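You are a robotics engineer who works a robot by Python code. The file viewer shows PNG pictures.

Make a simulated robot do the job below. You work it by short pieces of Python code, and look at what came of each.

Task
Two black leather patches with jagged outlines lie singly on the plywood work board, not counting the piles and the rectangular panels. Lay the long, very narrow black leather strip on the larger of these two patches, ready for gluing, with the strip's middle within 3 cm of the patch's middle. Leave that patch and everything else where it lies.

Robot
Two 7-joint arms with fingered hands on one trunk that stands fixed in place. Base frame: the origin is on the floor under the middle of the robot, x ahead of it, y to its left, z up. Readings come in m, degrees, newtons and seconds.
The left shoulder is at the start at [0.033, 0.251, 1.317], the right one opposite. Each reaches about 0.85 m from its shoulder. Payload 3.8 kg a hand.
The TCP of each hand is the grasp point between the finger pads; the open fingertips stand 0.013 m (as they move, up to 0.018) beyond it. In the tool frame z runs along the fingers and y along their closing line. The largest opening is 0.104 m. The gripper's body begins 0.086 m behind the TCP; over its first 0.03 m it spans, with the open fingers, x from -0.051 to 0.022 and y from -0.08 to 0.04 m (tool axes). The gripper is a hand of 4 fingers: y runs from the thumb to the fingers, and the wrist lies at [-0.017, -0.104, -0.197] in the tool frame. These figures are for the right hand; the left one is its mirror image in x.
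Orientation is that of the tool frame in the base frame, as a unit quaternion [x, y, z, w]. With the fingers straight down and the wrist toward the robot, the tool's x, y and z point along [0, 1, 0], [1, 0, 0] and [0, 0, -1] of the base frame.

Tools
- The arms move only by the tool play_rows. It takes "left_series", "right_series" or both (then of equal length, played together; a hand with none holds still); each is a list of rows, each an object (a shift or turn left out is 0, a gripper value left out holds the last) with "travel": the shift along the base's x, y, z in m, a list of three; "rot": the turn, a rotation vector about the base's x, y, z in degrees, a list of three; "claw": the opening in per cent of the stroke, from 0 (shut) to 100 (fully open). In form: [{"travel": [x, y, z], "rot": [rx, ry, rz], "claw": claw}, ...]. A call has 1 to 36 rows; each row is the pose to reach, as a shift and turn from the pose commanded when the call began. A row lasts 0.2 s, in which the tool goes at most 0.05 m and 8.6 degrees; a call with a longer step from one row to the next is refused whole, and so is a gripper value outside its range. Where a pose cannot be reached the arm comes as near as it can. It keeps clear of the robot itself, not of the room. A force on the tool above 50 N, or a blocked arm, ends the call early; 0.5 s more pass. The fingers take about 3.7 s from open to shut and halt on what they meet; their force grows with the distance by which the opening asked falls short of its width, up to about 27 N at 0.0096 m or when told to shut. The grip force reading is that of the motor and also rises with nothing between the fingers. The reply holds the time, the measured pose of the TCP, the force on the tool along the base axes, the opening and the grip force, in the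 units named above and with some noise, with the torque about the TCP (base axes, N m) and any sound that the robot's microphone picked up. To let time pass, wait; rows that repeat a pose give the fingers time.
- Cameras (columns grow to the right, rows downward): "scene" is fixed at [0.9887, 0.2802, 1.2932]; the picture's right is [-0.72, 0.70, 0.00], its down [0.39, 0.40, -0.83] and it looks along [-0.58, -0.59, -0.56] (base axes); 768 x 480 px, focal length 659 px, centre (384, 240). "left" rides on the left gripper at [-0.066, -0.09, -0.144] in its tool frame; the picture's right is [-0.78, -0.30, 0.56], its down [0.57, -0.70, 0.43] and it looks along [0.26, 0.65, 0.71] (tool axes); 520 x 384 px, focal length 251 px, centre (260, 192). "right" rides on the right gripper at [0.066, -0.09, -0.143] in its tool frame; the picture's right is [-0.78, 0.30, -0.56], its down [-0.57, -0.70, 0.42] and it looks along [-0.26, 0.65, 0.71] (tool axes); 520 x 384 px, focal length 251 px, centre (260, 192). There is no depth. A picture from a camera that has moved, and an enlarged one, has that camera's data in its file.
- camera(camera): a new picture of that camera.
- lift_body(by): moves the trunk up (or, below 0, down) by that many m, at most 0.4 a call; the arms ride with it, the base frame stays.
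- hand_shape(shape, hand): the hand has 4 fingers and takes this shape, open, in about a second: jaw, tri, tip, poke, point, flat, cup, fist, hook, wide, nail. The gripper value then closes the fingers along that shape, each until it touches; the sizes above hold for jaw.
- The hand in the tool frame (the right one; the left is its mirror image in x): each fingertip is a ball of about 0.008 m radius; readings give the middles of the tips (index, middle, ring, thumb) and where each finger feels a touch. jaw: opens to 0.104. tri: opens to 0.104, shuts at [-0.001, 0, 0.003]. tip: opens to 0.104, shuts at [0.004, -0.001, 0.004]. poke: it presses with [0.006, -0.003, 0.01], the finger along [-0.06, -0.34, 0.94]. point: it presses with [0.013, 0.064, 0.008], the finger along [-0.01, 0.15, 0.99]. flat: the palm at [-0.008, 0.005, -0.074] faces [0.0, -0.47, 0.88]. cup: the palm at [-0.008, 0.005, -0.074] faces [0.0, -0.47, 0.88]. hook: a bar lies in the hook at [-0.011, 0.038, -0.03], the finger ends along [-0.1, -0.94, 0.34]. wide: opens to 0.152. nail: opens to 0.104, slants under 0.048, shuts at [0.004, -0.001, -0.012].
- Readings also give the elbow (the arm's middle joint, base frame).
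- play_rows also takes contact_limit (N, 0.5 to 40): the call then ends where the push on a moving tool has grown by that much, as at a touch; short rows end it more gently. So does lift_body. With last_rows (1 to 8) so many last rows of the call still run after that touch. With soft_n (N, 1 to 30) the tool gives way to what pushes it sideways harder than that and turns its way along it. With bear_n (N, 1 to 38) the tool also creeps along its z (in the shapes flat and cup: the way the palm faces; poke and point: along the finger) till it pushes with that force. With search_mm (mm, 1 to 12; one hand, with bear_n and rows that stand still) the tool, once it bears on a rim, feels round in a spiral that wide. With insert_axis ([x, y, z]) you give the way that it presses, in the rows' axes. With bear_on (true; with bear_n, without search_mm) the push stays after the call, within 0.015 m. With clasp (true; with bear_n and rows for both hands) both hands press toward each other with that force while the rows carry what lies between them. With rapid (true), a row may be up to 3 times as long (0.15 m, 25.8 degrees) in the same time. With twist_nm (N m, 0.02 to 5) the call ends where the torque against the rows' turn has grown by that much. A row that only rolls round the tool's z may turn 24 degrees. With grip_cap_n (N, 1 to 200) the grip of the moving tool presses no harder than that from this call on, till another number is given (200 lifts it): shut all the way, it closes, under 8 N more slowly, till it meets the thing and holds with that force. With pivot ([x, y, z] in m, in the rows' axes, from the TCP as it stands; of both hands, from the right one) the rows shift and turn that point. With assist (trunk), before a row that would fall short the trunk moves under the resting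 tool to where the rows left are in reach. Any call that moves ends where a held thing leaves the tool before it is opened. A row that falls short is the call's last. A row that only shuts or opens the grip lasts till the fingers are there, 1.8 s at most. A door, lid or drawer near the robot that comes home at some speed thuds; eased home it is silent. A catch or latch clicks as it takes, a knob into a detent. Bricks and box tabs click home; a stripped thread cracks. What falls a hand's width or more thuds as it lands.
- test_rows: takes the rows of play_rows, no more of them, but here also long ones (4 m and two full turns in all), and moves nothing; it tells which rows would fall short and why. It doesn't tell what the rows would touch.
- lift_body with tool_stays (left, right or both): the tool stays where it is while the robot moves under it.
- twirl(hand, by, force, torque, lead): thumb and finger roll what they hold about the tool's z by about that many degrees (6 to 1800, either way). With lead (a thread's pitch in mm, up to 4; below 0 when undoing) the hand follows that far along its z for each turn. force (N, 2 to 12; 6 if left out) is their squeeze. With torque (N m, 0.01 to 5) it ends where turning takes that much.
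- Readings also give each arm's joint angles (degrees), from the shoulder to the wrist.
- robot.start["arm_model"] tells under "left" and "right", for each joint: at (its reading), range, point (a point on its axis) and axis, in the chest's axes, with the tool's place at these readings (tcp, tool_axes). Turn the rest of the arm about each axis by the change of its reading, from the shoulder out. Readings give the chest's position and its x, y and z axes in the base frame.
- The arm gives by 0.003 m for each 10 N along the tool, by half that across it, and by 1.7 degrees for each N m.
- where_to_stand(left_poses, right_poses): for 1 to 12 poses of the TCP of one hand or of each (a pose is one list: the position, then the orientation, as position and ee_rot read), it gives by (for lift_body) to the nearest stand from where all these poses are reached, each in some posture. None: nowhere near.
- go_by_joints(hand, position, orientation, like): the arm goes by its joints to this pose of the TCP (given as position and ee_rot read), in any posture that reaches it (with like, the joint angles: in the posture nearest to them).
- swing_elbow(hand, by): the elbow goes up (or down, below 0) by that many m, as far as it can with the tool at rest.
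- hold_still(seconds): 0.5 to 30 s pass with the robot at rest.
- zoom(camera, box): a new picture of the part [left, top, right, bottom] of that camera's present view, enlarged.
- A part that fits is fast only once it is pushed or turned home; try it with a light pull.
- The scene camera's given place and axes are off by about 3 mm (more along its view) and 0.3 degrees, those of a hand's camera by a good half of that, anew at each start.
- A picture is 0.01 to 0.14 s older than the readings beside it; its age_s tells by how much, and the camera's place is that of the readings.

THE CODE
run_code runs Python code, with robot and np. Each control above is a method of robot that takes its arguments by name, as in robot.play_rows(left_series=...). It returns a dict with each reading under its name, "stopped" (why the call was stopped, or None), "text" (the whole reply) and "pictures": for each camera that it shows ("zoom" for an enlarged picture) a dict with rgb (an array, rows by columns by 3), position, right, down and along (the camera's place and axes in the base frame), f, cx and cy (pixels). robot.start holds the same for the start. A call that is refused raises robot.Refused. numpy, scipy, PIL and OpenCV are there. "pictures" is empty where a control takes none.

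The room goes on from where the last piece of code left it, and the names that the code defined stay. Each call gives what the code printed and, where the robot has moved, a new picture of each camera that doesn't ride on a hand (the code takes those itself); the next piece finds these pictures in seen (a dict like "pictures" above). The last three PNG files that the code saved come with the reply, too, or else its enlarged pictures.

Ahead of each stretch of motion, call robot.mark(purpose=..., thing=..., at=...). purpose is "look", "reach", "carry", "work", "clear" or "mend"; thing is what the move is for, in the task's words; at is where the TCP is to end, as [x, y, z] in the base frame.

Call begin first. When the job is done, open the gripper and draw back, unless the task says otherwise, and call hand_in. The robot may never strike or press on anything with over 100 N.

Request:
begin()

```text
The code runs in /workdir/runs/start0.
clock: 0.0
left_position: [0.3657, -0.0011, 0.9602]
left_ee_rot: [0.707, 0.707, 0.0, -0.001]
left_force: [0.0, 0.0, 0.0]
left_torque: [0.03, -0.02, -0.01]
left_width: 0.104
left_grip_force: 0.0
left_shape: jaw
left_fingertips: [[-0.0119, 0.0595, 0.0028], [0.0113, 0.0594, 0.0043], [0.0346, 0.0602, 0.0001], [0.0003, -0.0601, 0.0012]]
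left_joint angles: [11.5, -1.6, -49.3, 119.6, -21.8, -101.1, 41.2]
left_elbow: [0.1068, 0.2226, 1.0014]
right_position: [0.2746, -0.3332, 0.9343]
right_ee_rot: [0.706, 0.708, 0.001, -0.001]
right_force: [-0.5, 0.3, -0.5]
right_torque: [0.03, 0.02, -0.01]
right_width: 0.1037
right_grip_force: 0.0
right_shape: jaw
right_fingertips: [[0.0116, 0.0587, 0.0028], [-0.0117, 0.0597, 0.0044], [-0.035, 0.0589, 0.0002], [0.0001, -0.0601, 0.0008]]
right_joint angles: [-38.1, 34.3, 13.1, 143.8, 22.1, -66.8, 22.0]
right_elbow: [-0.1146, -0.4388, 1.0969]
trunk travel left (down, up): [-0.467, 0.289]
chest position: [0.0137, -0.0012, 1.3167]
chest axes: [[0.9994, 0.0002, -0.0345], [-0.0002, 1.0, 0.0011], [0.0345, -0.0011, 0.9994]]
at 0 s; pictures: scene
```

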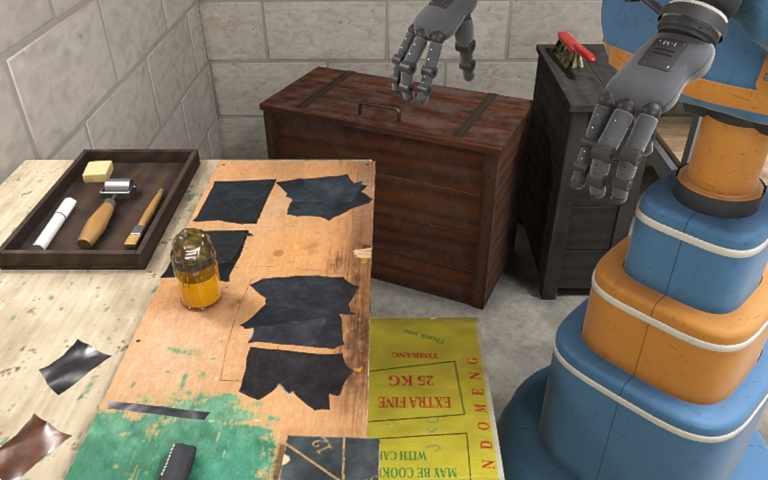

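```python
from PIL import Image
print(robot.start.keys())
print(robot.start['arm_model'])
p=robot.camera(camera='scene')['pictures']['scene']
print({k:v for k,v in p.items() if k!='rgb'})
Image.fromarray(p['rgb']).resize((1536,960),Image.LANCZOS).save('scene.png')
for h in ('left','right'):
    q=robot.camera(camera=h)['pictures'][h]
    print({k:v for k,v in q.items() if k!='rgb'})
    Image.fromarray(q['rgb']).resize((1040,768),Image.LANCZOS).save(h+'.png')
```

```text
dict_keys(['stopped', 'text', 'clock', 'left_position', 'left_ee_rot', 'left_force', 'left_torque', 'left_width', 'left_grip_force', 'left_shape', 'left_fingertips', 'left_joint angles', 'left_elbow', 'right_position', 'right_ee_rot', 'right_force', 'right_torque', 'right_width', 'right_grip_force', 'right_shape', 'right_fingertips', 'right_joint angles', 'right_elbow', 'trunk travel left (down, up)', 'chest position', 'chest axes', 'pictures', 'arm_model'])
{'left': {'at': [11.51, -1.55, -49.31, 119.55, -21.82, -101.12, 41.17], 'range': [[-66.0, 170.0], [-23.0, 147.0], [-147.0, 147.0], [2.0, 144.0], [-164.0, 164.0], [-115.0, 115.0], [-172.0, 172.0]], 'point': [[0.0184, 0.1831, 0.0006], [0.0184, 0.2521, 0.0005], [0.0378, 0.2494, -0.0942], [0.1019, 0.2206, -0.3107], [0.1594, 0.1474, -0.2751], [0.2511, 0.0168, -0.1506], [0.2857, 0.0168, -0.1934]], 'axis': [[0.0, -1.0, 0.0011], [0.9796, 0.0002, 0.2007], [-0.2006, 0.0282, 0.9793], [-0.7463, -0.6519, -0.1341], [-0.4531, 0.6453, -0.6151], [-0.5116, -0.7533, -0.4134], [-0.629, 0.0006, 0.7774]], 'slides': [False, False, False, False, False, False, False], 'tcp': [0.3623, -0.0002, -0.3435], 'tool_axes': [[-0.0002, 1.0, -0.0009], [0.9994, 0.0002, 0.0345], [0.0345, -0.0009, -0.9994]]}, 'right': {'at': [-38.08, 34.34, 13.1, 143.81, 22.11, -66.83, 21.96], 'range': [[-66.0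, 170.0], [-23.0, 147.0], [-147.0, 147.0], [2.0, 144.0], [-164.0, 164.0], [-115.0, 115.0], [-172.0, 172.0]], 'point': [[0.0184, -0.1802, 0.001], [0.0184, -0.2492, 0.0011], [-0.0308, -0.3038, -0.0618], [-0.1205, -0.4368, -0.2232], [-0.0225, -0.4183, -0.2246], [0.1616, -0.3485, -0.178], [0.1962, -0.3485, -0.2208]], 'axis': [[0.0, -1.0, 0.0011], [-0.7879, 0.0007, 0.6159], [-0.5085, -0.5649, -0.6499], [0.1598, -0.8036, 0.5734], [0.91, 0.3451, 0.2299], [0.2921, -0.927, 0.2352], [0.6286, 0.0007, -0.7777]], 'slides': [False, False, False, False, False, False, False], 'tcp': [0.2727, -0.3316, -0.3709], 'tool_axes': [[-0.0014, 1.0, -0.0002], [0.9994, 0.0014, 0.034], [0.034, -0.0001, -0.9994]]}}
{'position': array([0.9887, 0.2802, 1.2932]), 'right': array([-0.7162,  0.6979,  0.    ]), 'down': array([ 0.392 ,  0.4023, -0.8273]), 'along': array([-0.5774, -0.5925, -0.5617]), 'f': 659.4, 'cx': 384.0, 'cy': 240.0, 'age_s': 0.106}
{'position': array([ 0.2781, -0.0684,  1.1033]), 'right': array([-0.2969, -0.7749, -0.5581]), 'down': array([-0.7021,  0.5732, -0.4224]), 'along': array([ 0.6472,  0.2664, -0.7142]), 'f': 251.2, 'cx': 260.0, 'cy': 192.0, 'age_s': 0.036}
{'position': array([ 0.1846, -0.2675,  1.0761]), 'right': array([ 0.2974, -0.777 ,  0.5547]), 'down': array([-0.7017, -0.5719, -0.4249]), 'along': array([ 0.6475, -0.2628, -0.7153]), 'f': 251.2, 'cx': 260.0, 'cy': 192.0, 'age_s': 0.025}
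at 0 s; pictures: scene.png, left.png, right.png
```

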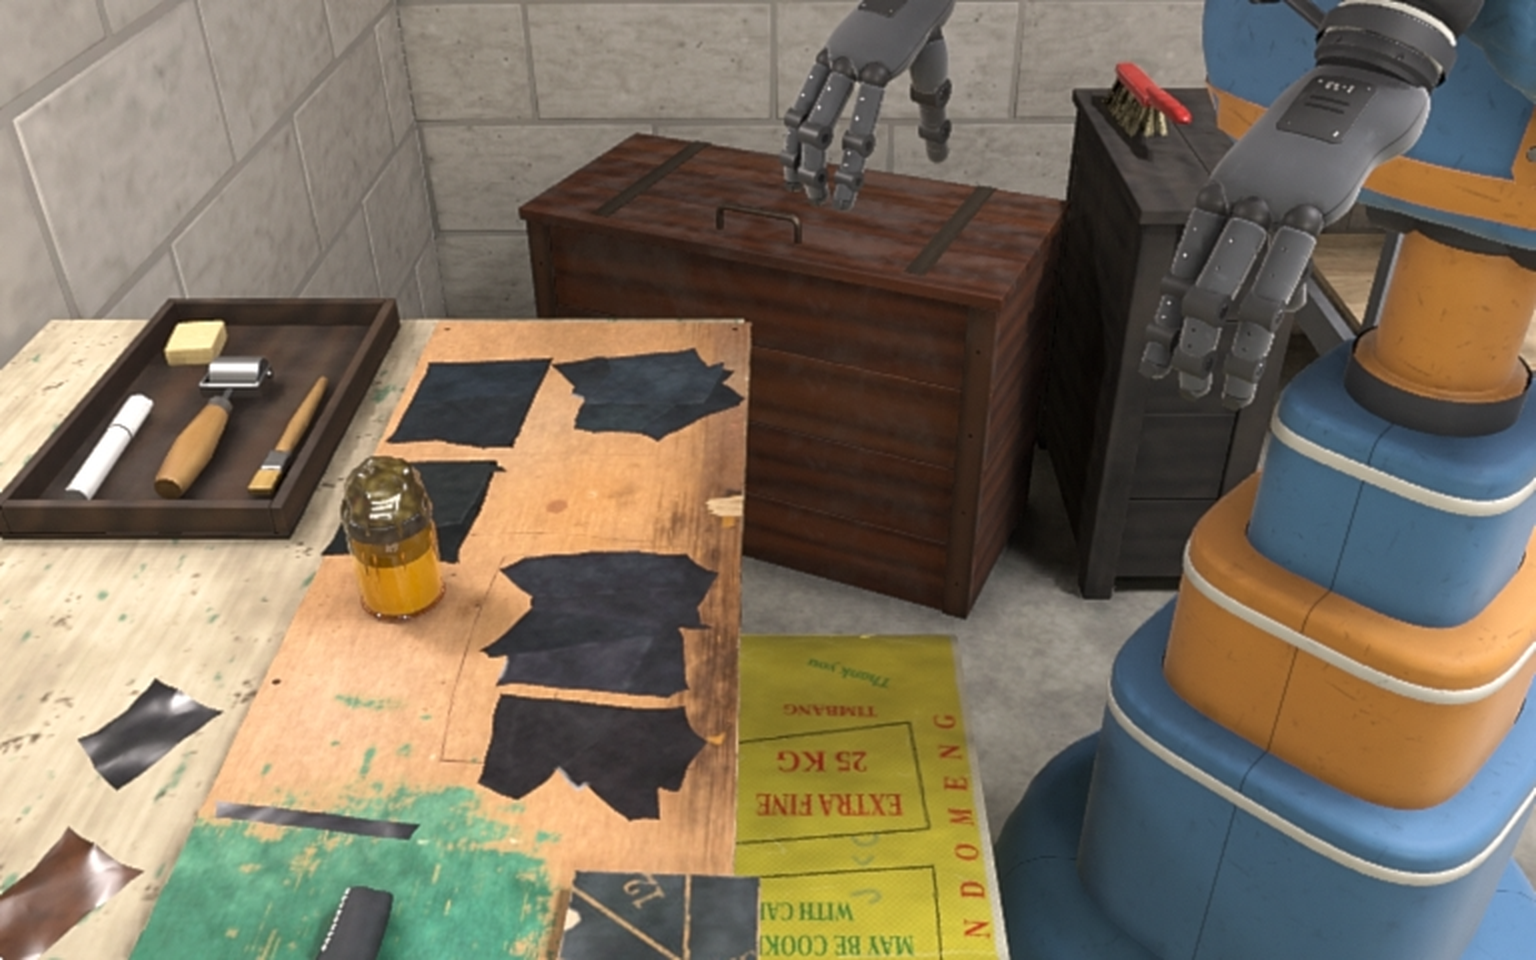

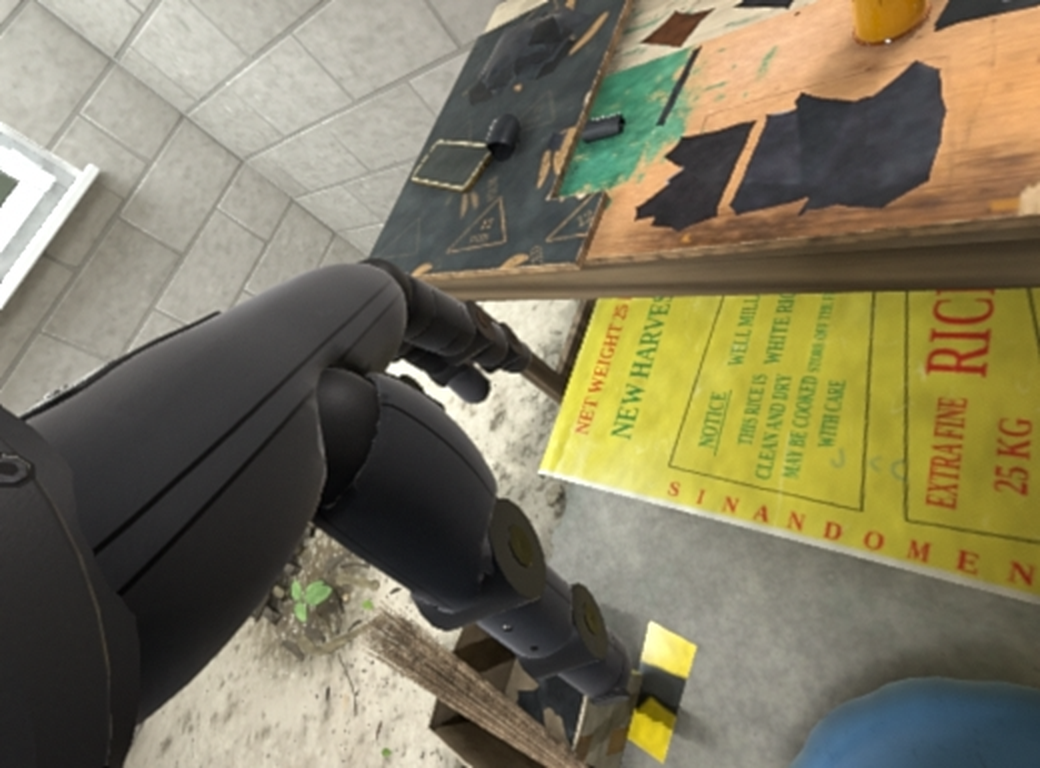

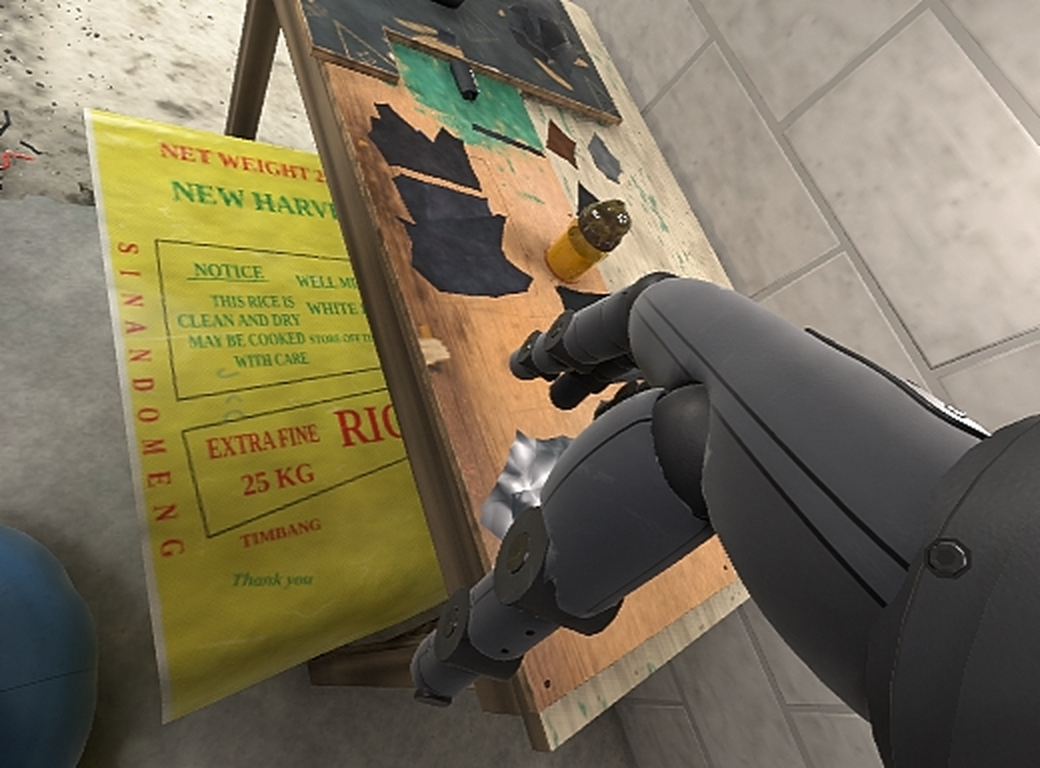

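```python
def zoom(cam,box,name):
    r=robot.zoom(camera=cam,box=box)
    z=r['pictures']['zoom']
    Image.fromarray(z['rgb']).save(name)
    print(z['rgb'].shape,{k:v for k,v in z.items() if k!='rgb'})
    return z
def gam(z,name,g=0.55,s=1.5):
    a=(255*(z['rgb']/255.)**g).astype(np.uint8)
    Image.fromarray(a).resize((int(a.shape[1]*s),int(a.shape[0]*s)),Image.LANCZOS).save(name)
z1=zoom('scene',[210,260,402,420],'z1.png'); gam(z1,'z1.png')
z2=zoom('scene',[180,150,390,290],'z2.png'); gam(z2,'z2.png')
z3=zoom('scene',[90,370,240,470],'z3.png'); gam(z3,'z3.png',0.8)
```

```text
(480, 768, 3) {'position': array([0.9887, 0.2802, 1.2932]), 'right': array([-0.7162,  0.6979,  0.    ]), 'down': array([ 0.392 ,  0.4023, -0.8273]), 'along': array([-0.5774, -0.5925, -0.5617]), 'f': 1978.2, 'cx': 618.0, 'cy': -60.0, 'age_s': 0.106}
(480, 768, 3) {'position': array([0.9887, 0.2802, 1.2932]), 'right': array([-0.7162,  0.6979,  0.    ]), 'down': array([ 0.392 ,  0.4023, -0.8273]), 'along': array([-0.5774, -0.5925, -0.5617]), 'f': 2260.8, 'cx': 723.4, 'cy': 308.6, 'age_s': 0.106}
(480, 768, 3) {'position': array([0.9887, 0.2802, 1.2932]), 'right': array([-0.7162,  0.6979,  0.    ]), 'down': array([ 0.392 ,  0.4023, -0.8273]), 'along': array([-0.5774, -0.5925, -0.5617]), 'f': 3165.1, 'cx': 1435.2, 'cy': -624.0, 'age_s': 0.106}
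at 0 s; pictures: z1.png, z2.png, z3.png
```

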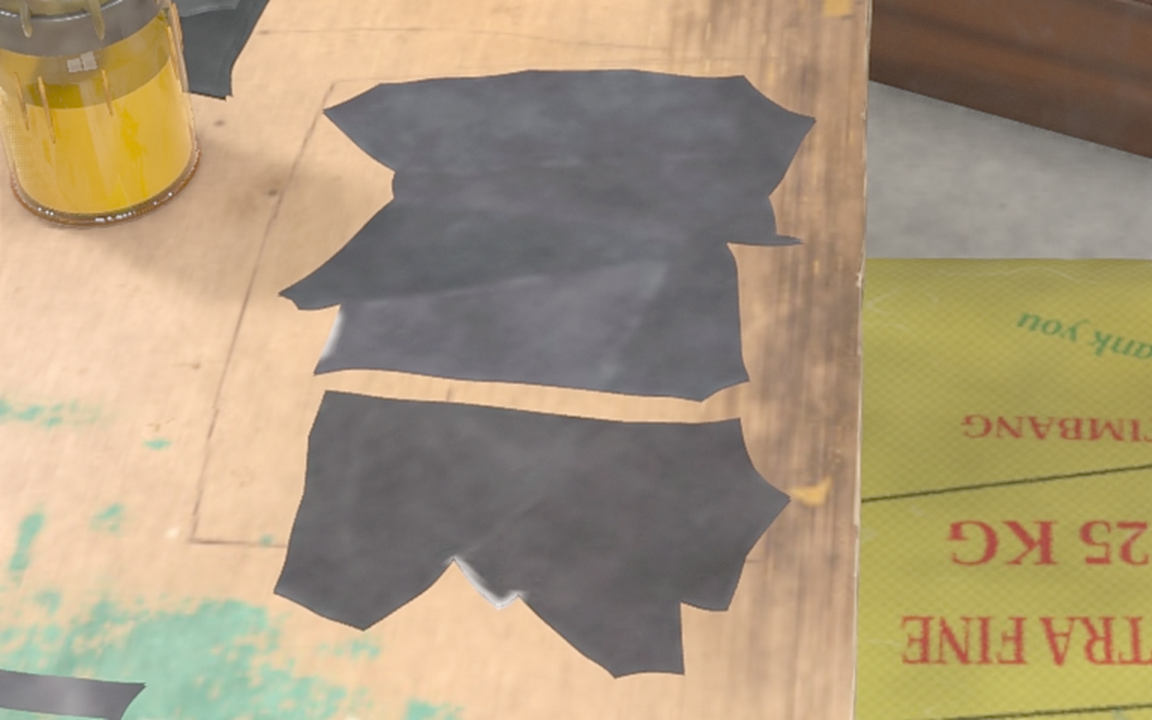

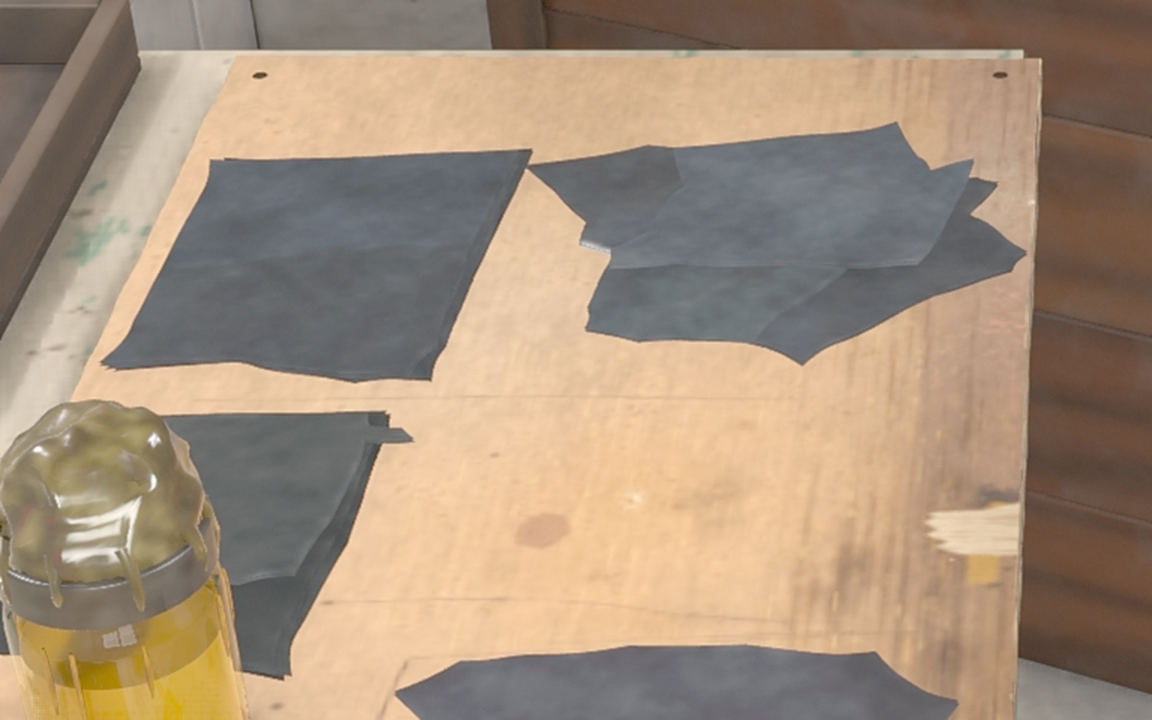

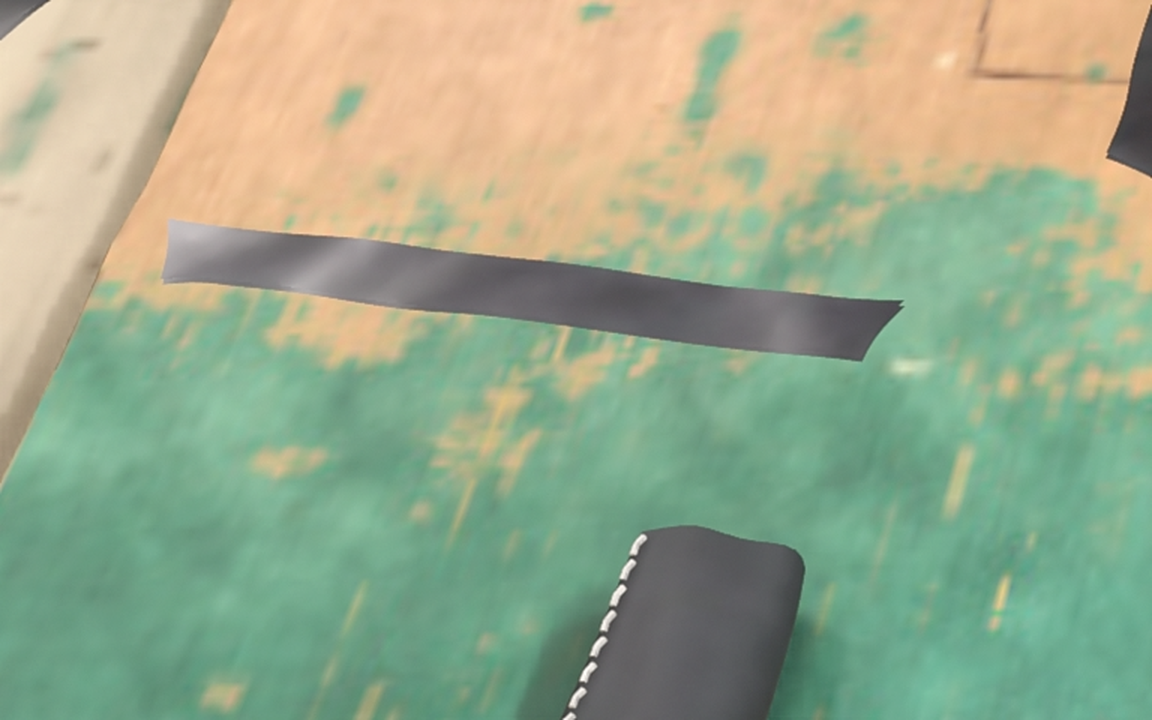

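```python
za=zoom('scene',[235,268,365,356],'za.png'); 
def stretch(z,name,lo=20,hi=110,s=1.5):
    a=np.clip((z['rgb'].astype(float)-lo)/(hi-lo),0,1)*255
    Image.fromarray(a.astype(np.uint8)).resize((int(a.shape[1]*s),int(a.shape[0]*s)),Image.LANCZOS).save(name)
stretch(za,'za.png')
zl=zoom('left',[280,0,500,140],'zl.png'); gam(zl,'zl.png',0.7,2)
zr=zoom('right',[160,20,330,160],'zr.png'); gam(zr,'zr.png',0.7,2)
```

```text
(480, 768, 3) {'position': array([0.9887, 0.2802, 1.2932]), 'right': array([-0.7162,  0.6979,  0.    ]), 'down': array([ 0.392 ,  0.4023, -0.8273]), 'along': array([-0.5774, -0.5925, -0.5617]), 'f': 3596.7, 'cx': 842.2, 'cy': -152.7, 'age_s': 0.106}
(384, 520, 3) {'position': array([ 0.2781, -0.0684,  1.1033]), 'right': array([-0.2969, -0.7749, -0.5581]), 'down': array([-0.7021,  0.5732, -0.4224]), 'along': array([ 0.6472,  0.2664, -0.7142]), 'f': 593.7, 'cx': -47.3, 'cy': 453.8, 'age_s': 0.036}
(384, 520, 3) {'position': array([ 0.1846, -0.2675,  1.0761]), 'right': array([ 0.2974, -0.777 ,  0.5547]), 'down': array([-0.7017, -0.5719, -0.4249]), 'along': array([ 0.6475, -0.2628, -0.7153]), 'f': 688.9, 'cx': 301.1, 'cy': 471.8, 'age_s': 0.025}
at 0 s; pictures: za.png, zl.png, zr.png
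```

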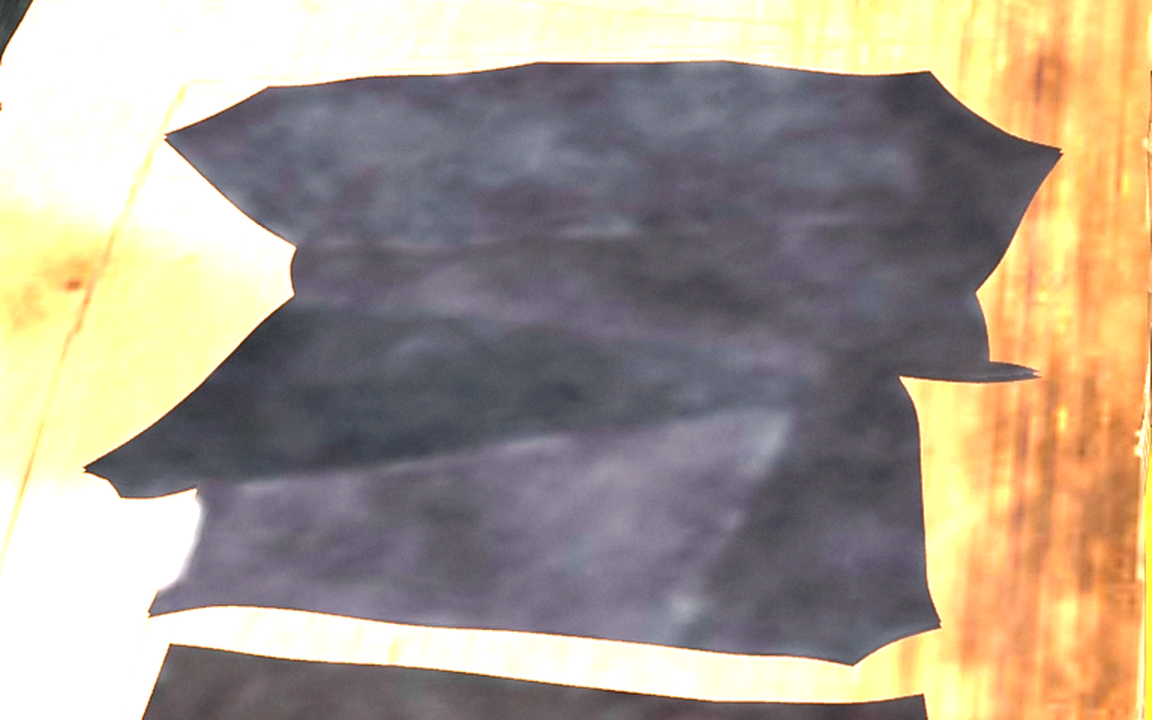

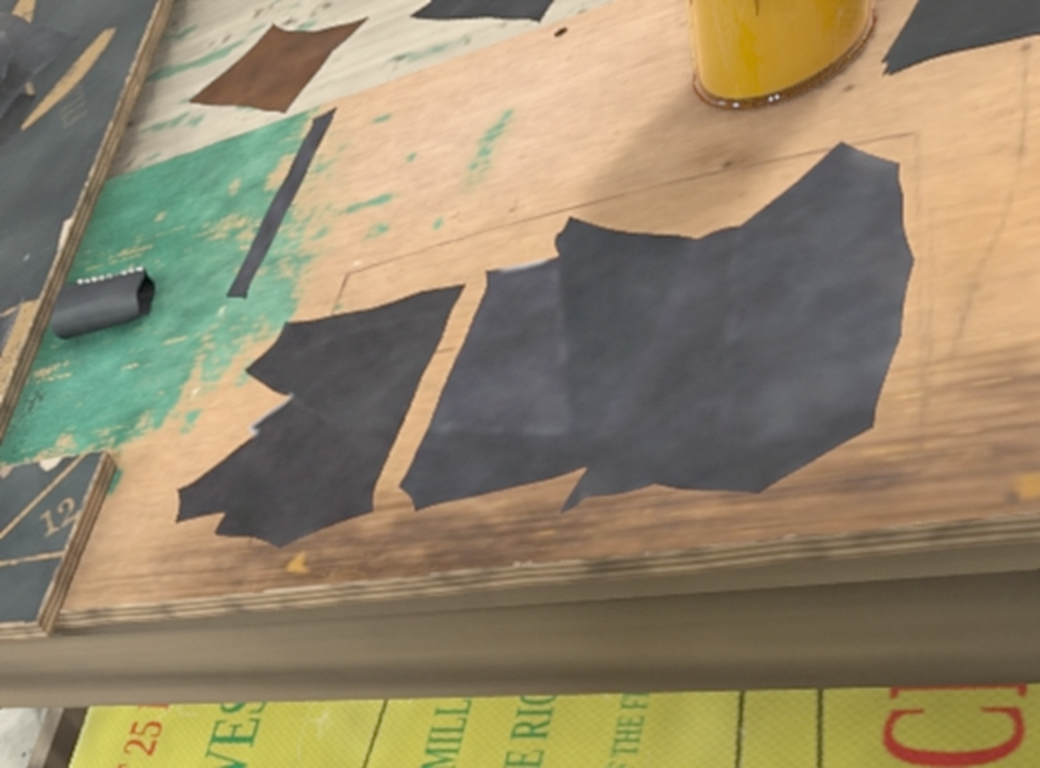

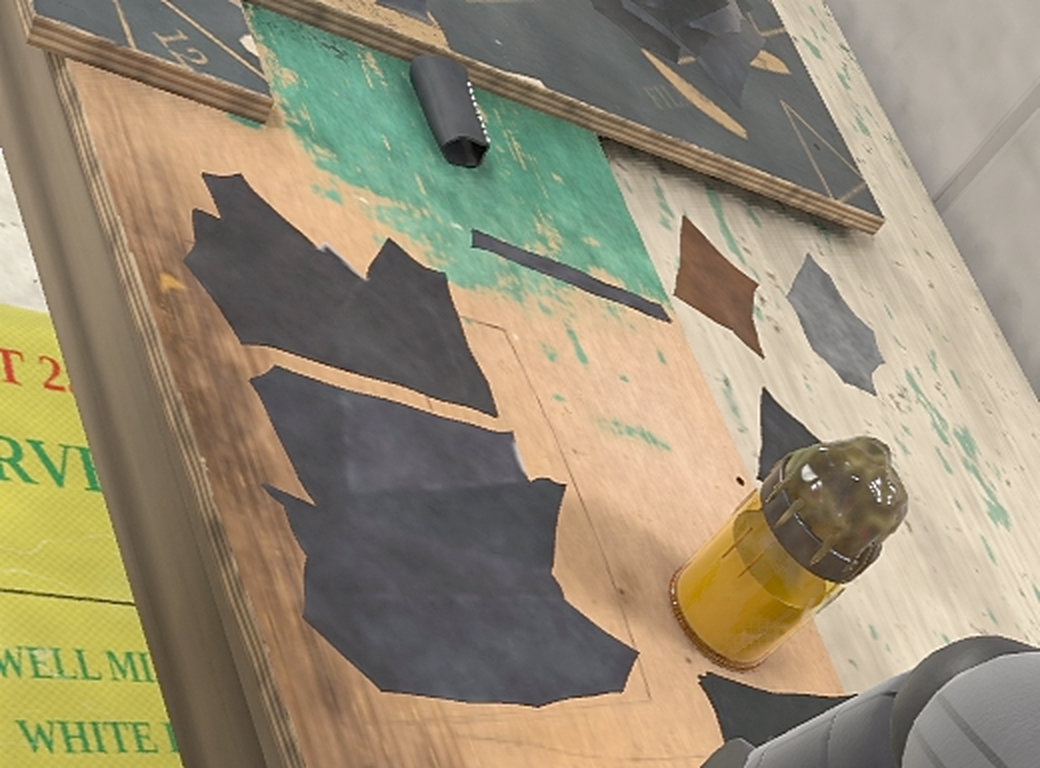

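```python
def ray(c,u,v):
    d=c['along']+c['right']*(u-c['cx'])/c['f']+c['down']*(v-c['cy'])/c['f']
    return np.array(c['position']),d/np.linalg.norm(d)
def tri(obs):
    A=np.zeros((3,3));b=np.zeros(3);R=[]
    for c,u,v in obs:
        o,d=ray(c,u,v);M=np.eye(3)-np.outer(d,d);A+=M;b+=M@o;R.append((o,M))
    x=np.linalg.solve(A,b)
    return x,[round(float(np.linalg.norm(M@(x-o)))*1000,1) for o,M in R]
def onz(c,u,v,z):
    o,d=ray(c,u,v);return o+d*(z-o[2])/d[2]
def proj(c,P):
    P=np.asarray(P)-c['position'];w=P@c['along']
    return np.stack([c['cx']+c['f']*(P@c['right'])/w,c['cy']+c['f']*(P@c['down'])/w],-1)
pts={
'smallcorner':[(z1,326,390,1.5),(zl,464,285,2),(zr,497,416,2)],
'bigspike':[(z1,802,241,1.5),(zl,564,512,2),(zr,261,484,2)],
'bigfar':[(z1,323,111,1.5),(zl,842,142,2),(zr,639,653,2)],
'bigmid':[(z1,279,294,1.5),(zl,570,217,2),(zr,566,484,2)],
'bignear':[(z1,748,380,1.5),(zl,415,510,2),(zr,250,379,2)],
'smalltip':[(z1,684,673,1.5),(zl,177,522,2),(zr,202,174,2)],
'stripA1':[(z3,903,302,1.5),(zl,246,297,2),(zr,472,246,2)],
'stripA2':[(z3,863,360,1.5),(zl,227,296,2),(zr,472,230,2)],
'stripB1':[(z3,169,220,1.5),(zl,334,110,2),(zr,670,321,2)],
'stripB2':[(z3,163,281,1.5),(zl,315,118,2),(zr,663,305,2)],
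}
for k,o in pts.items():
    x,r=tri([(c,u/s,v/s) for c,u,v,s in o]);print(k,x.round(4),r)
```

```text
smallcorner [ 0.6948 -0.2576  0.7386] [3.5, 4.4, 2.1]
bigspike [ 0.5655 -0.2098  0.7431] [3.9, 4.3, 2.0]
bigfar [ 0.6268 -0.3562  0.7421] [3.7, 4.7, 1.9]
bigmid [ 0.6835 -0.2959  0.7421] [3.8, 4.4, 1.8]
bignear [ 0.6115 -0.1815  0.7387] [4.2, 4.4, 2.3]
smalltip [ 0.6904 -0.1161  0.7385] [4.6, 4.3, 2.2]
stripA1 [ 0.7845 -0.2046  0.7377] [4.2, 4.6, 2.0]
stripA2 [ 0.7948 -0.1997  0.7376] [4.6, 4.7, 2.0]
stripB1 [ 0.8562 -0.2957  0.7378] [2.8, 3.8, 2.0]
stripB2 [ 0.8623 -0.2879  0.7373] [4.7, 4.3, 1.7]
at 0 s; pictures: none, as the robot has not moved
```

```python
import cv2
def ortho(c,z,x0,x1,y0,y1,res):
    xs=np.arange(x1,x0,-res);ys=np.arange(y1,y0,-res)
    X,Y=np.meshgrid(xs,ys,indexing='ij')
    uv=proj(c,np.stack([X,Y,np.full_like(X,z)],-1)).astype(np.float32)
    return cv2.remap(c['rgb'],uv[...,0]-0.5,uv[...,1]-0.5,cv2.INTER_CUBIC),X,Y
def grid(im,x0,x1,y0,y1,res,st=0.05):
    im=im.copy()
    for x in np.arange(np.ceil(x0/st)*st,x1,st):
        r=int(round((x1-x)/res));cv2.line(im,(0,r),(im.shape[1],r),(0,255,255),1);cv2.putText(im,'%.2f'%x,(2,r-2),0,0.45,(255,0,0),1)
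    for y in np.arange(np.ceil(y0/st)*st,y1,st):
        r=int(round((y1-y)/res));cv2.line(im,(r,0),(r,im.shape[0]),(0,255,255),1);cv2.putText(im,'%.2f'%y,(r+2,12),0,0.45,(255,0,0),1)
    return im
B=(0.2,1.1,-0.85,0.1)
im,X,Y=ortho(p,0.738,*B,0.001)
Image.fromarray(grid(im,*B,0.001,0.1)).save('o.png')
B2=(0.5,0.95,-0.45,-0.05)
outs=[]
for c in (z1,zl,zr):
    im,X,Y=ortho(c,0.740,*B2,0.001)
    g=im.astype(int)
    m=((g.max(-1)<115)&(g[...,0]-g[...,2]<12)&(g.max(-1)>5)).astype(np.uint8)
    n,lab=cv2.connectedComponents(m)
    for P in ((0.61,-0.27),(0.68,-0.19)):
        l=lab[int((B2[1]-P[0])/.001),int((B2[3]-P[1])/.001)]
        k=lab==l;print(P,k.sum(),X[k].mean().round(4),Y[k].mean().round(4),(X[k].min()+X[k].max())/2,(Y[k].min()+Y[k].max())/2)
    outs.append(grid(im,*B2,0.001))
Image.fromarray(np.hstack(outs)).save('o2.png')
```

```text
(0.61, -0.27) 16094 0.6053 -0.2646 0.6079999999999997 -0.2640000000000002
(0.68, -0.19) 8315 0.6846 -0.1785 0.6849999999999997 -0.1805000000000001
(0.61, -0.27) 16009 0.6097 -0.2741 0.6124999999999996 -0.2735000000000002
(0.68, -0.19) 8051 0.6894 -0.1873 0.6924999999999997 -0.1890000000000001
(0.61, -0.27) 15528 0.6012 -0.2718 0.6039999999999996 -0.2710000000000002
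(0.68, -0.19) 8044 0.6804 -0.1869 0.6839999999999997 -0.1890000000000001
at 0 s; pictures: o.png, o2.png
```

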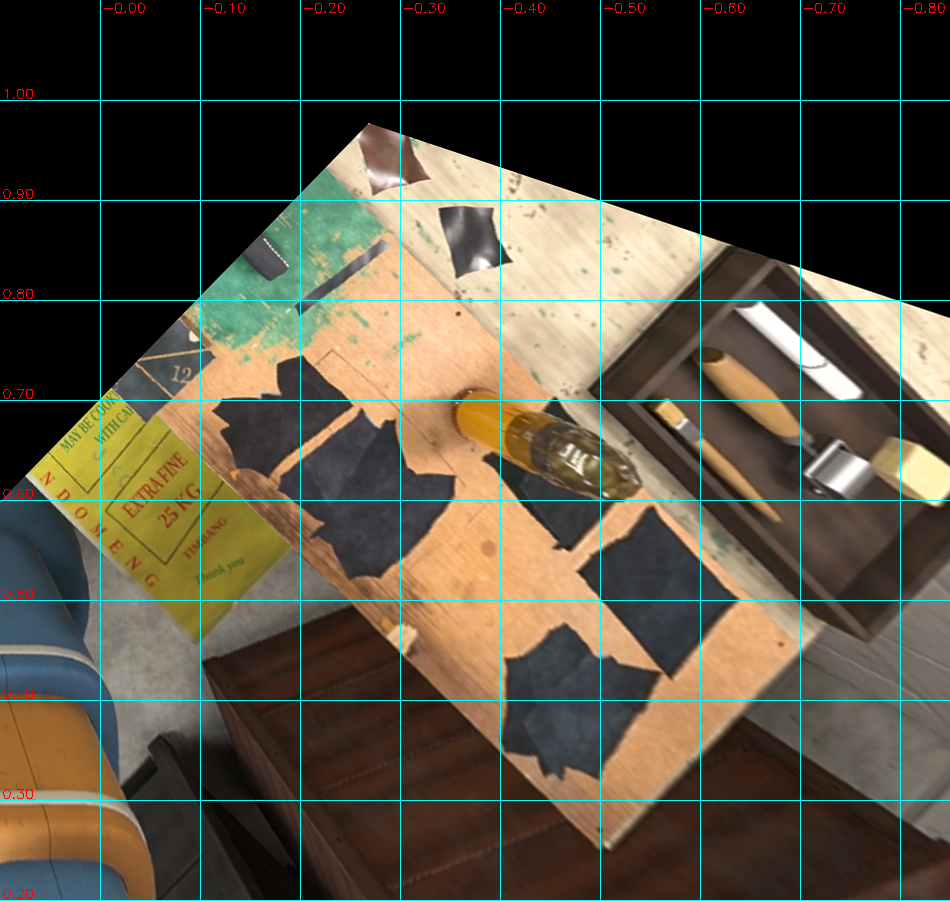

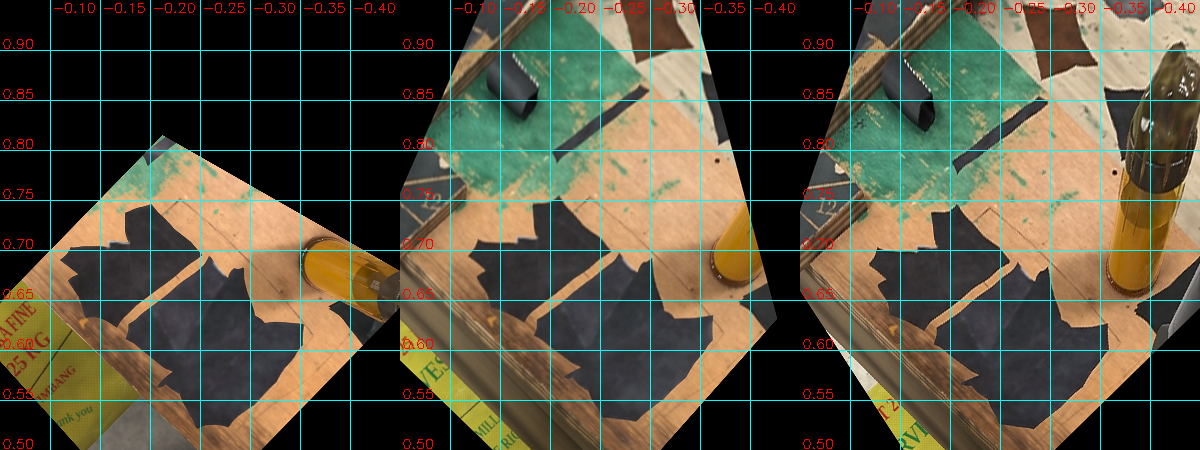

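```python
from scipy.spatial.transform import Rotation as Rot
R0=Rot.from_matrix(np.array([[0,1,0],[1,0,0],[0,0,-1]]).T)
def Q(yaw): return (Rot.from_euler('z',yaw,degrees=True)*R0).as_quat().round(5).tolist()
for poses in ([[0.8245,-0.247,0.735]+Q(37.6)],
              [[0.8245,-0.247,0.735]+Q(37.6),[0.8245,-0.247,0.80]+Q(37.6),[0.605,-0.27,0.74]+Q(37.6),[0.605,-0.27,0.82]+Q(37.6)]):
    print(robot.where_to_stand(right_poses=poses)['text'])
    print(robot.where_to_stand(left_poses=poses)['text'])
z4=zoom('scene',[100,378,228,458],'z4.png')
a=Image.fromarray(z4['rgb']).crop((30,110,700,290)).resize((2010,540),Image.LANCZOS);a.save('z4.png')
zr2=zoom('right',[225,40,311,104],'zr2.png'); gam(zr2,'zr2.png',0.8,2)
zl2=zoom('left',[300,10,386,74],'zl2.png'); gam(zl2,'zl2.png',0.8,2)
```

```text
by: None
by: None
by: None
by: None
(480, 768, 3) {'position': array([0.9887, 0.2802, 1.2932]), 'right': array([-0.7162,  0.6979,  0.    ]), 'down': array([ 0.392 ,  0.4023, -0.8273]), 'along': array([-0.5774, -0.5925, -0.5617]), 'f': 3956.4, 'cx': 1704.0, 'cy': -828.0, 'age_s': 0.106}
(384, 520, 3) {'position': array([ 0.1846, -0.2675,  1.0761]), 'right': array([ 0.2974, -0.777 ,  0.5547]), 'down': array([-0.7017, -0.5719, -0.4249]), 'along': array([ 0.6475, -0.2628, -0.7153]), 'f': 1507.0, 'cx': 212.0, 'cy': 912.0, 'age_s': 0.025}
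(384, 520, 3) {'position': array([ 0.2781, -0.0684,  1.1033]), 'right': array([-0.2969, -0.7749, -0.5581]), 'down': array([-0.7021,  0.5732, -0.4224]), 'along': array([ 0.6472,  0.2664, -0.7142]), 'f': 1507.0, 'cx': -238.0, 'cy': 1092.0, 'age_s': 0.036}
at 0 s; pictures: scene, zr2.png, zl2.png
```

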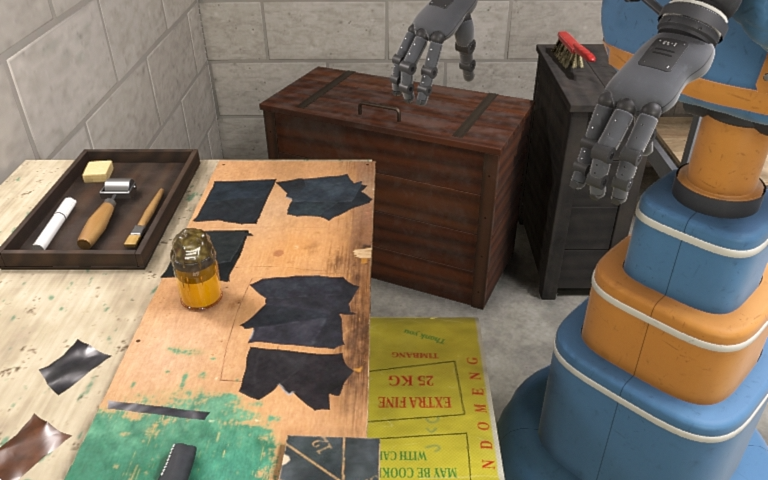

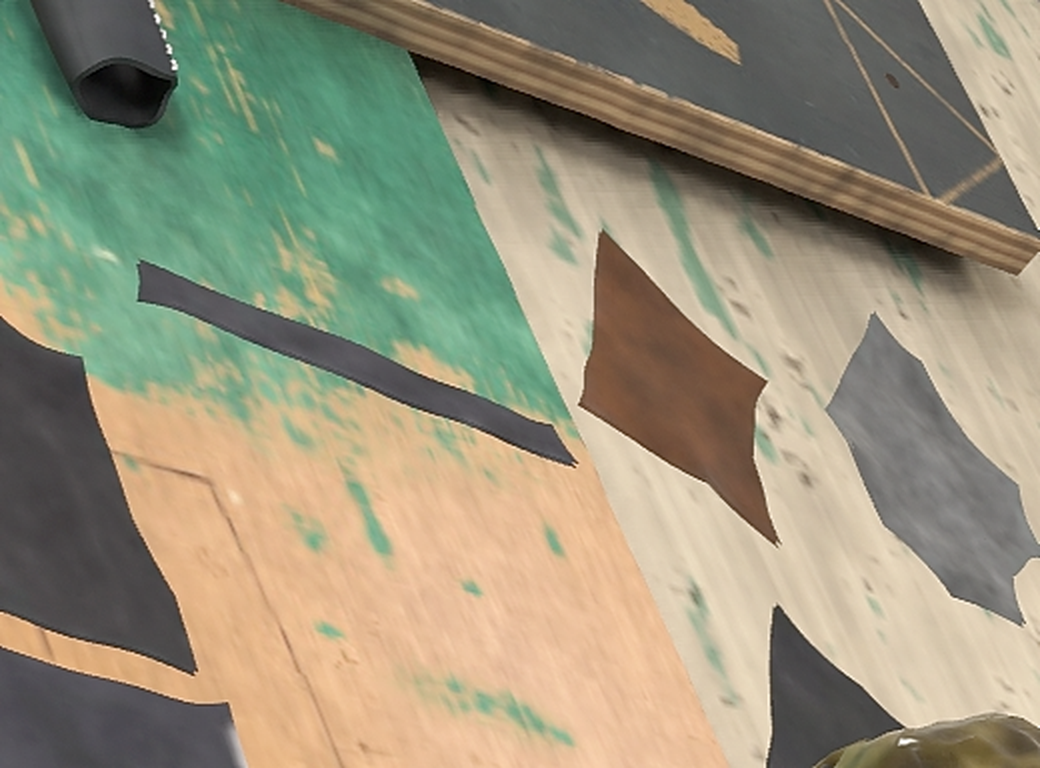

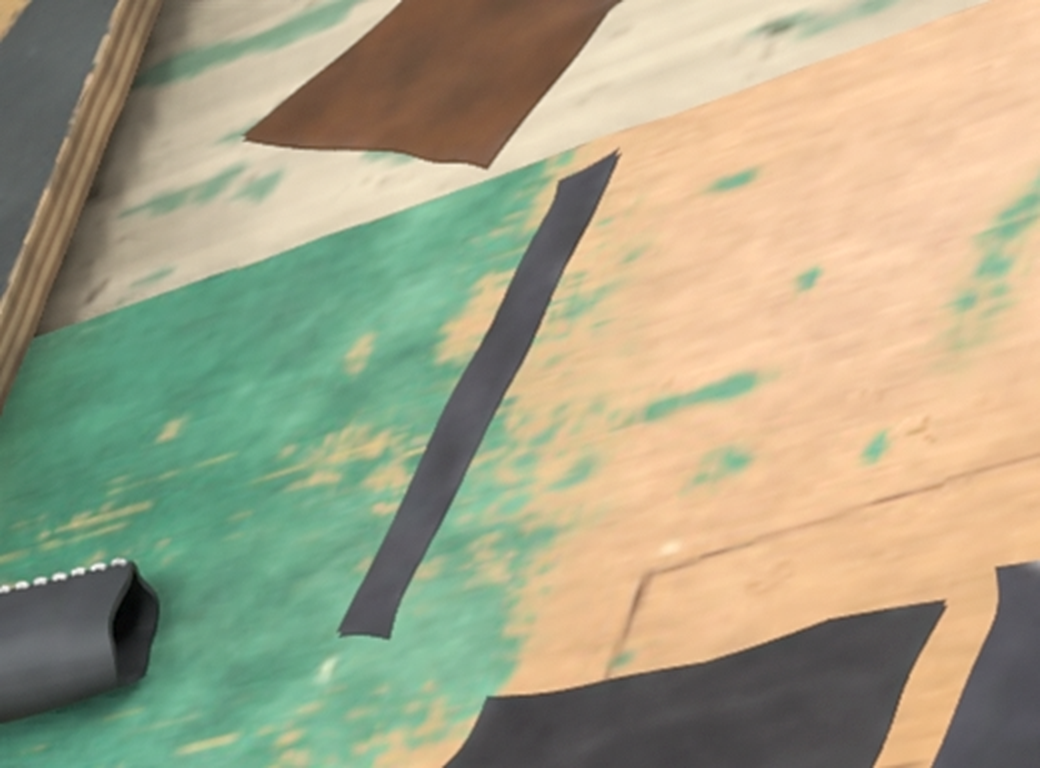

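```python
import time
t=time.time()
for x in (0.6,0.65,0.7,0.74,0.76,0.78,0.80):
    print(x,[robot.where_to_stand(right_poses=[[x,-0.247,0.735]+Q(y)])['text'] for y in (0,37.6)],time.time()-t)
def QT(yaw,lean,dirn=0):
    # lean fingers toward direction dirn (deg)
    ax=np.array([np.sin(np.radians(dirn)),-np.cos(np.radians(dirn)),0])
    return (Rot.from_rotvec(ax*np.radians(lean))*Rot.from_euler('z',yaw,degrees=True)*R0)
print(QT(37.6,20,0).as_matrix().round(2))
for dirn in (0,-52.4,37.6):
    print(dirn,[(l,robot.where_to_stand(right_poses=[[0.8245,-0.247,0.735]+QT(37.6,l,dirn).as_quat().tolist()])['text']) for l in (5,10,15,20,30,40)],time.time()-t)
```

```text
0.6 ['by: -0.2', 'by: -0.2'] 0.14821362495422363
0.65 ['by: -0.2', 'by: -0.3'] 0.255098819732666
0.7 ['by: -0.3', 'by: -0.4'] 0.37505483627319336
0.74 ['by: -0.4', 'by: -0.4'] 0.4923551082611084
0.76 ['by: -0.4', 'by: -0.4'] 0.5936558246612549
0.78 ['by: -0.4', 'by: -0.4'] 0.7276911735534668
0.8 ['by: -0.4', 'by: -0.4'] 0.8553078174591064
[[-0.57  0.74  0.34]
 [ 0.79  0.61  0.  ]
 [-0.21  0.27 -0.94]]
0 [(5, 'by: -0.4'), (10, 'by: -0.4'), (15, 'by: -0.4'), (20, 'by: -0.4'), (30, 'by: -0.4'), (40, 'by: -0.4')] 1.211782455444336
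-52.4 [(5, 'by: -0.4'), (10, 'by: -0.4'), (15, 'by: -0.4'), (20, 'by: -0.4'), (30, 'by: -0.4'), (40, 'by: -0.4')] 1.574599266052246
37.6 [(5, 'by: -0.4'), (10, 'by: -0.4'), (15, 'by: -0.4'), (20, 'by: -0.4'), (30, 'by: -0.4'), (40, 'by: -0.4')] 1.943812370300293
at 0 s; pictures: scene
```

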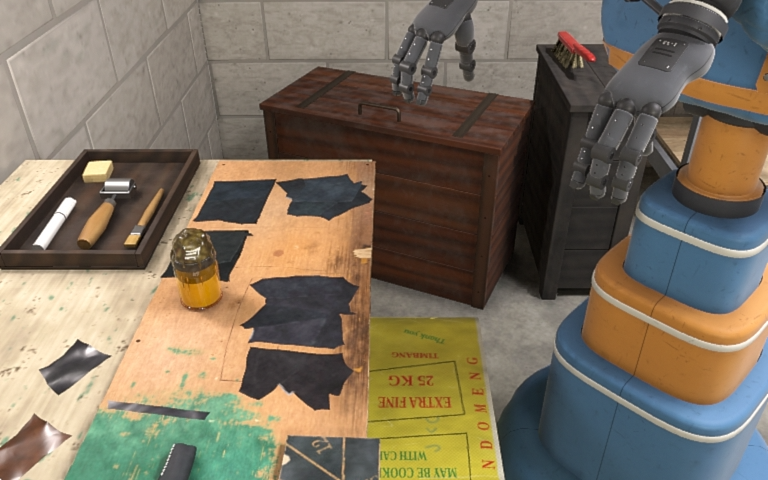

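```python
def zoomP(cam,P,name=None):
    base=robot.camera(camera=cam)['pictures'][cam]
    H,W=base['rgb'].shape[:2]
    u,v=proj(base,P);w,h=W/12,H/12
    u=min(max(u,w),W-w);v=min(max(v,h),H-h)
    acc=[]
    for i in range(3):
        z=robot.zoom(camera=cam,box=[float(u-w),float(v-h),float(u+w),float(v+h)])['pictures']['zoom'];acc.append(z['rgb'].astype(float))
    z=dict(z);z['rgb']=np.mean(acc,0).round().astype(np.uint8)
    return z
zb=zoomP('right',[0.625,-0.245,0.74]);stretch(zb,'a.png',20,130,2)
zc=zoomP('left',[0.625,-0.245,0.74]);stretch(zc,'b.png',20,130,2)
zd=zoomP('scene',[0.40,-0.47,0.74]);stretch(zd,'c.png',20,130,1.5)
```

```text
at 0 s; pictures: a.png, b.png, c.png
```

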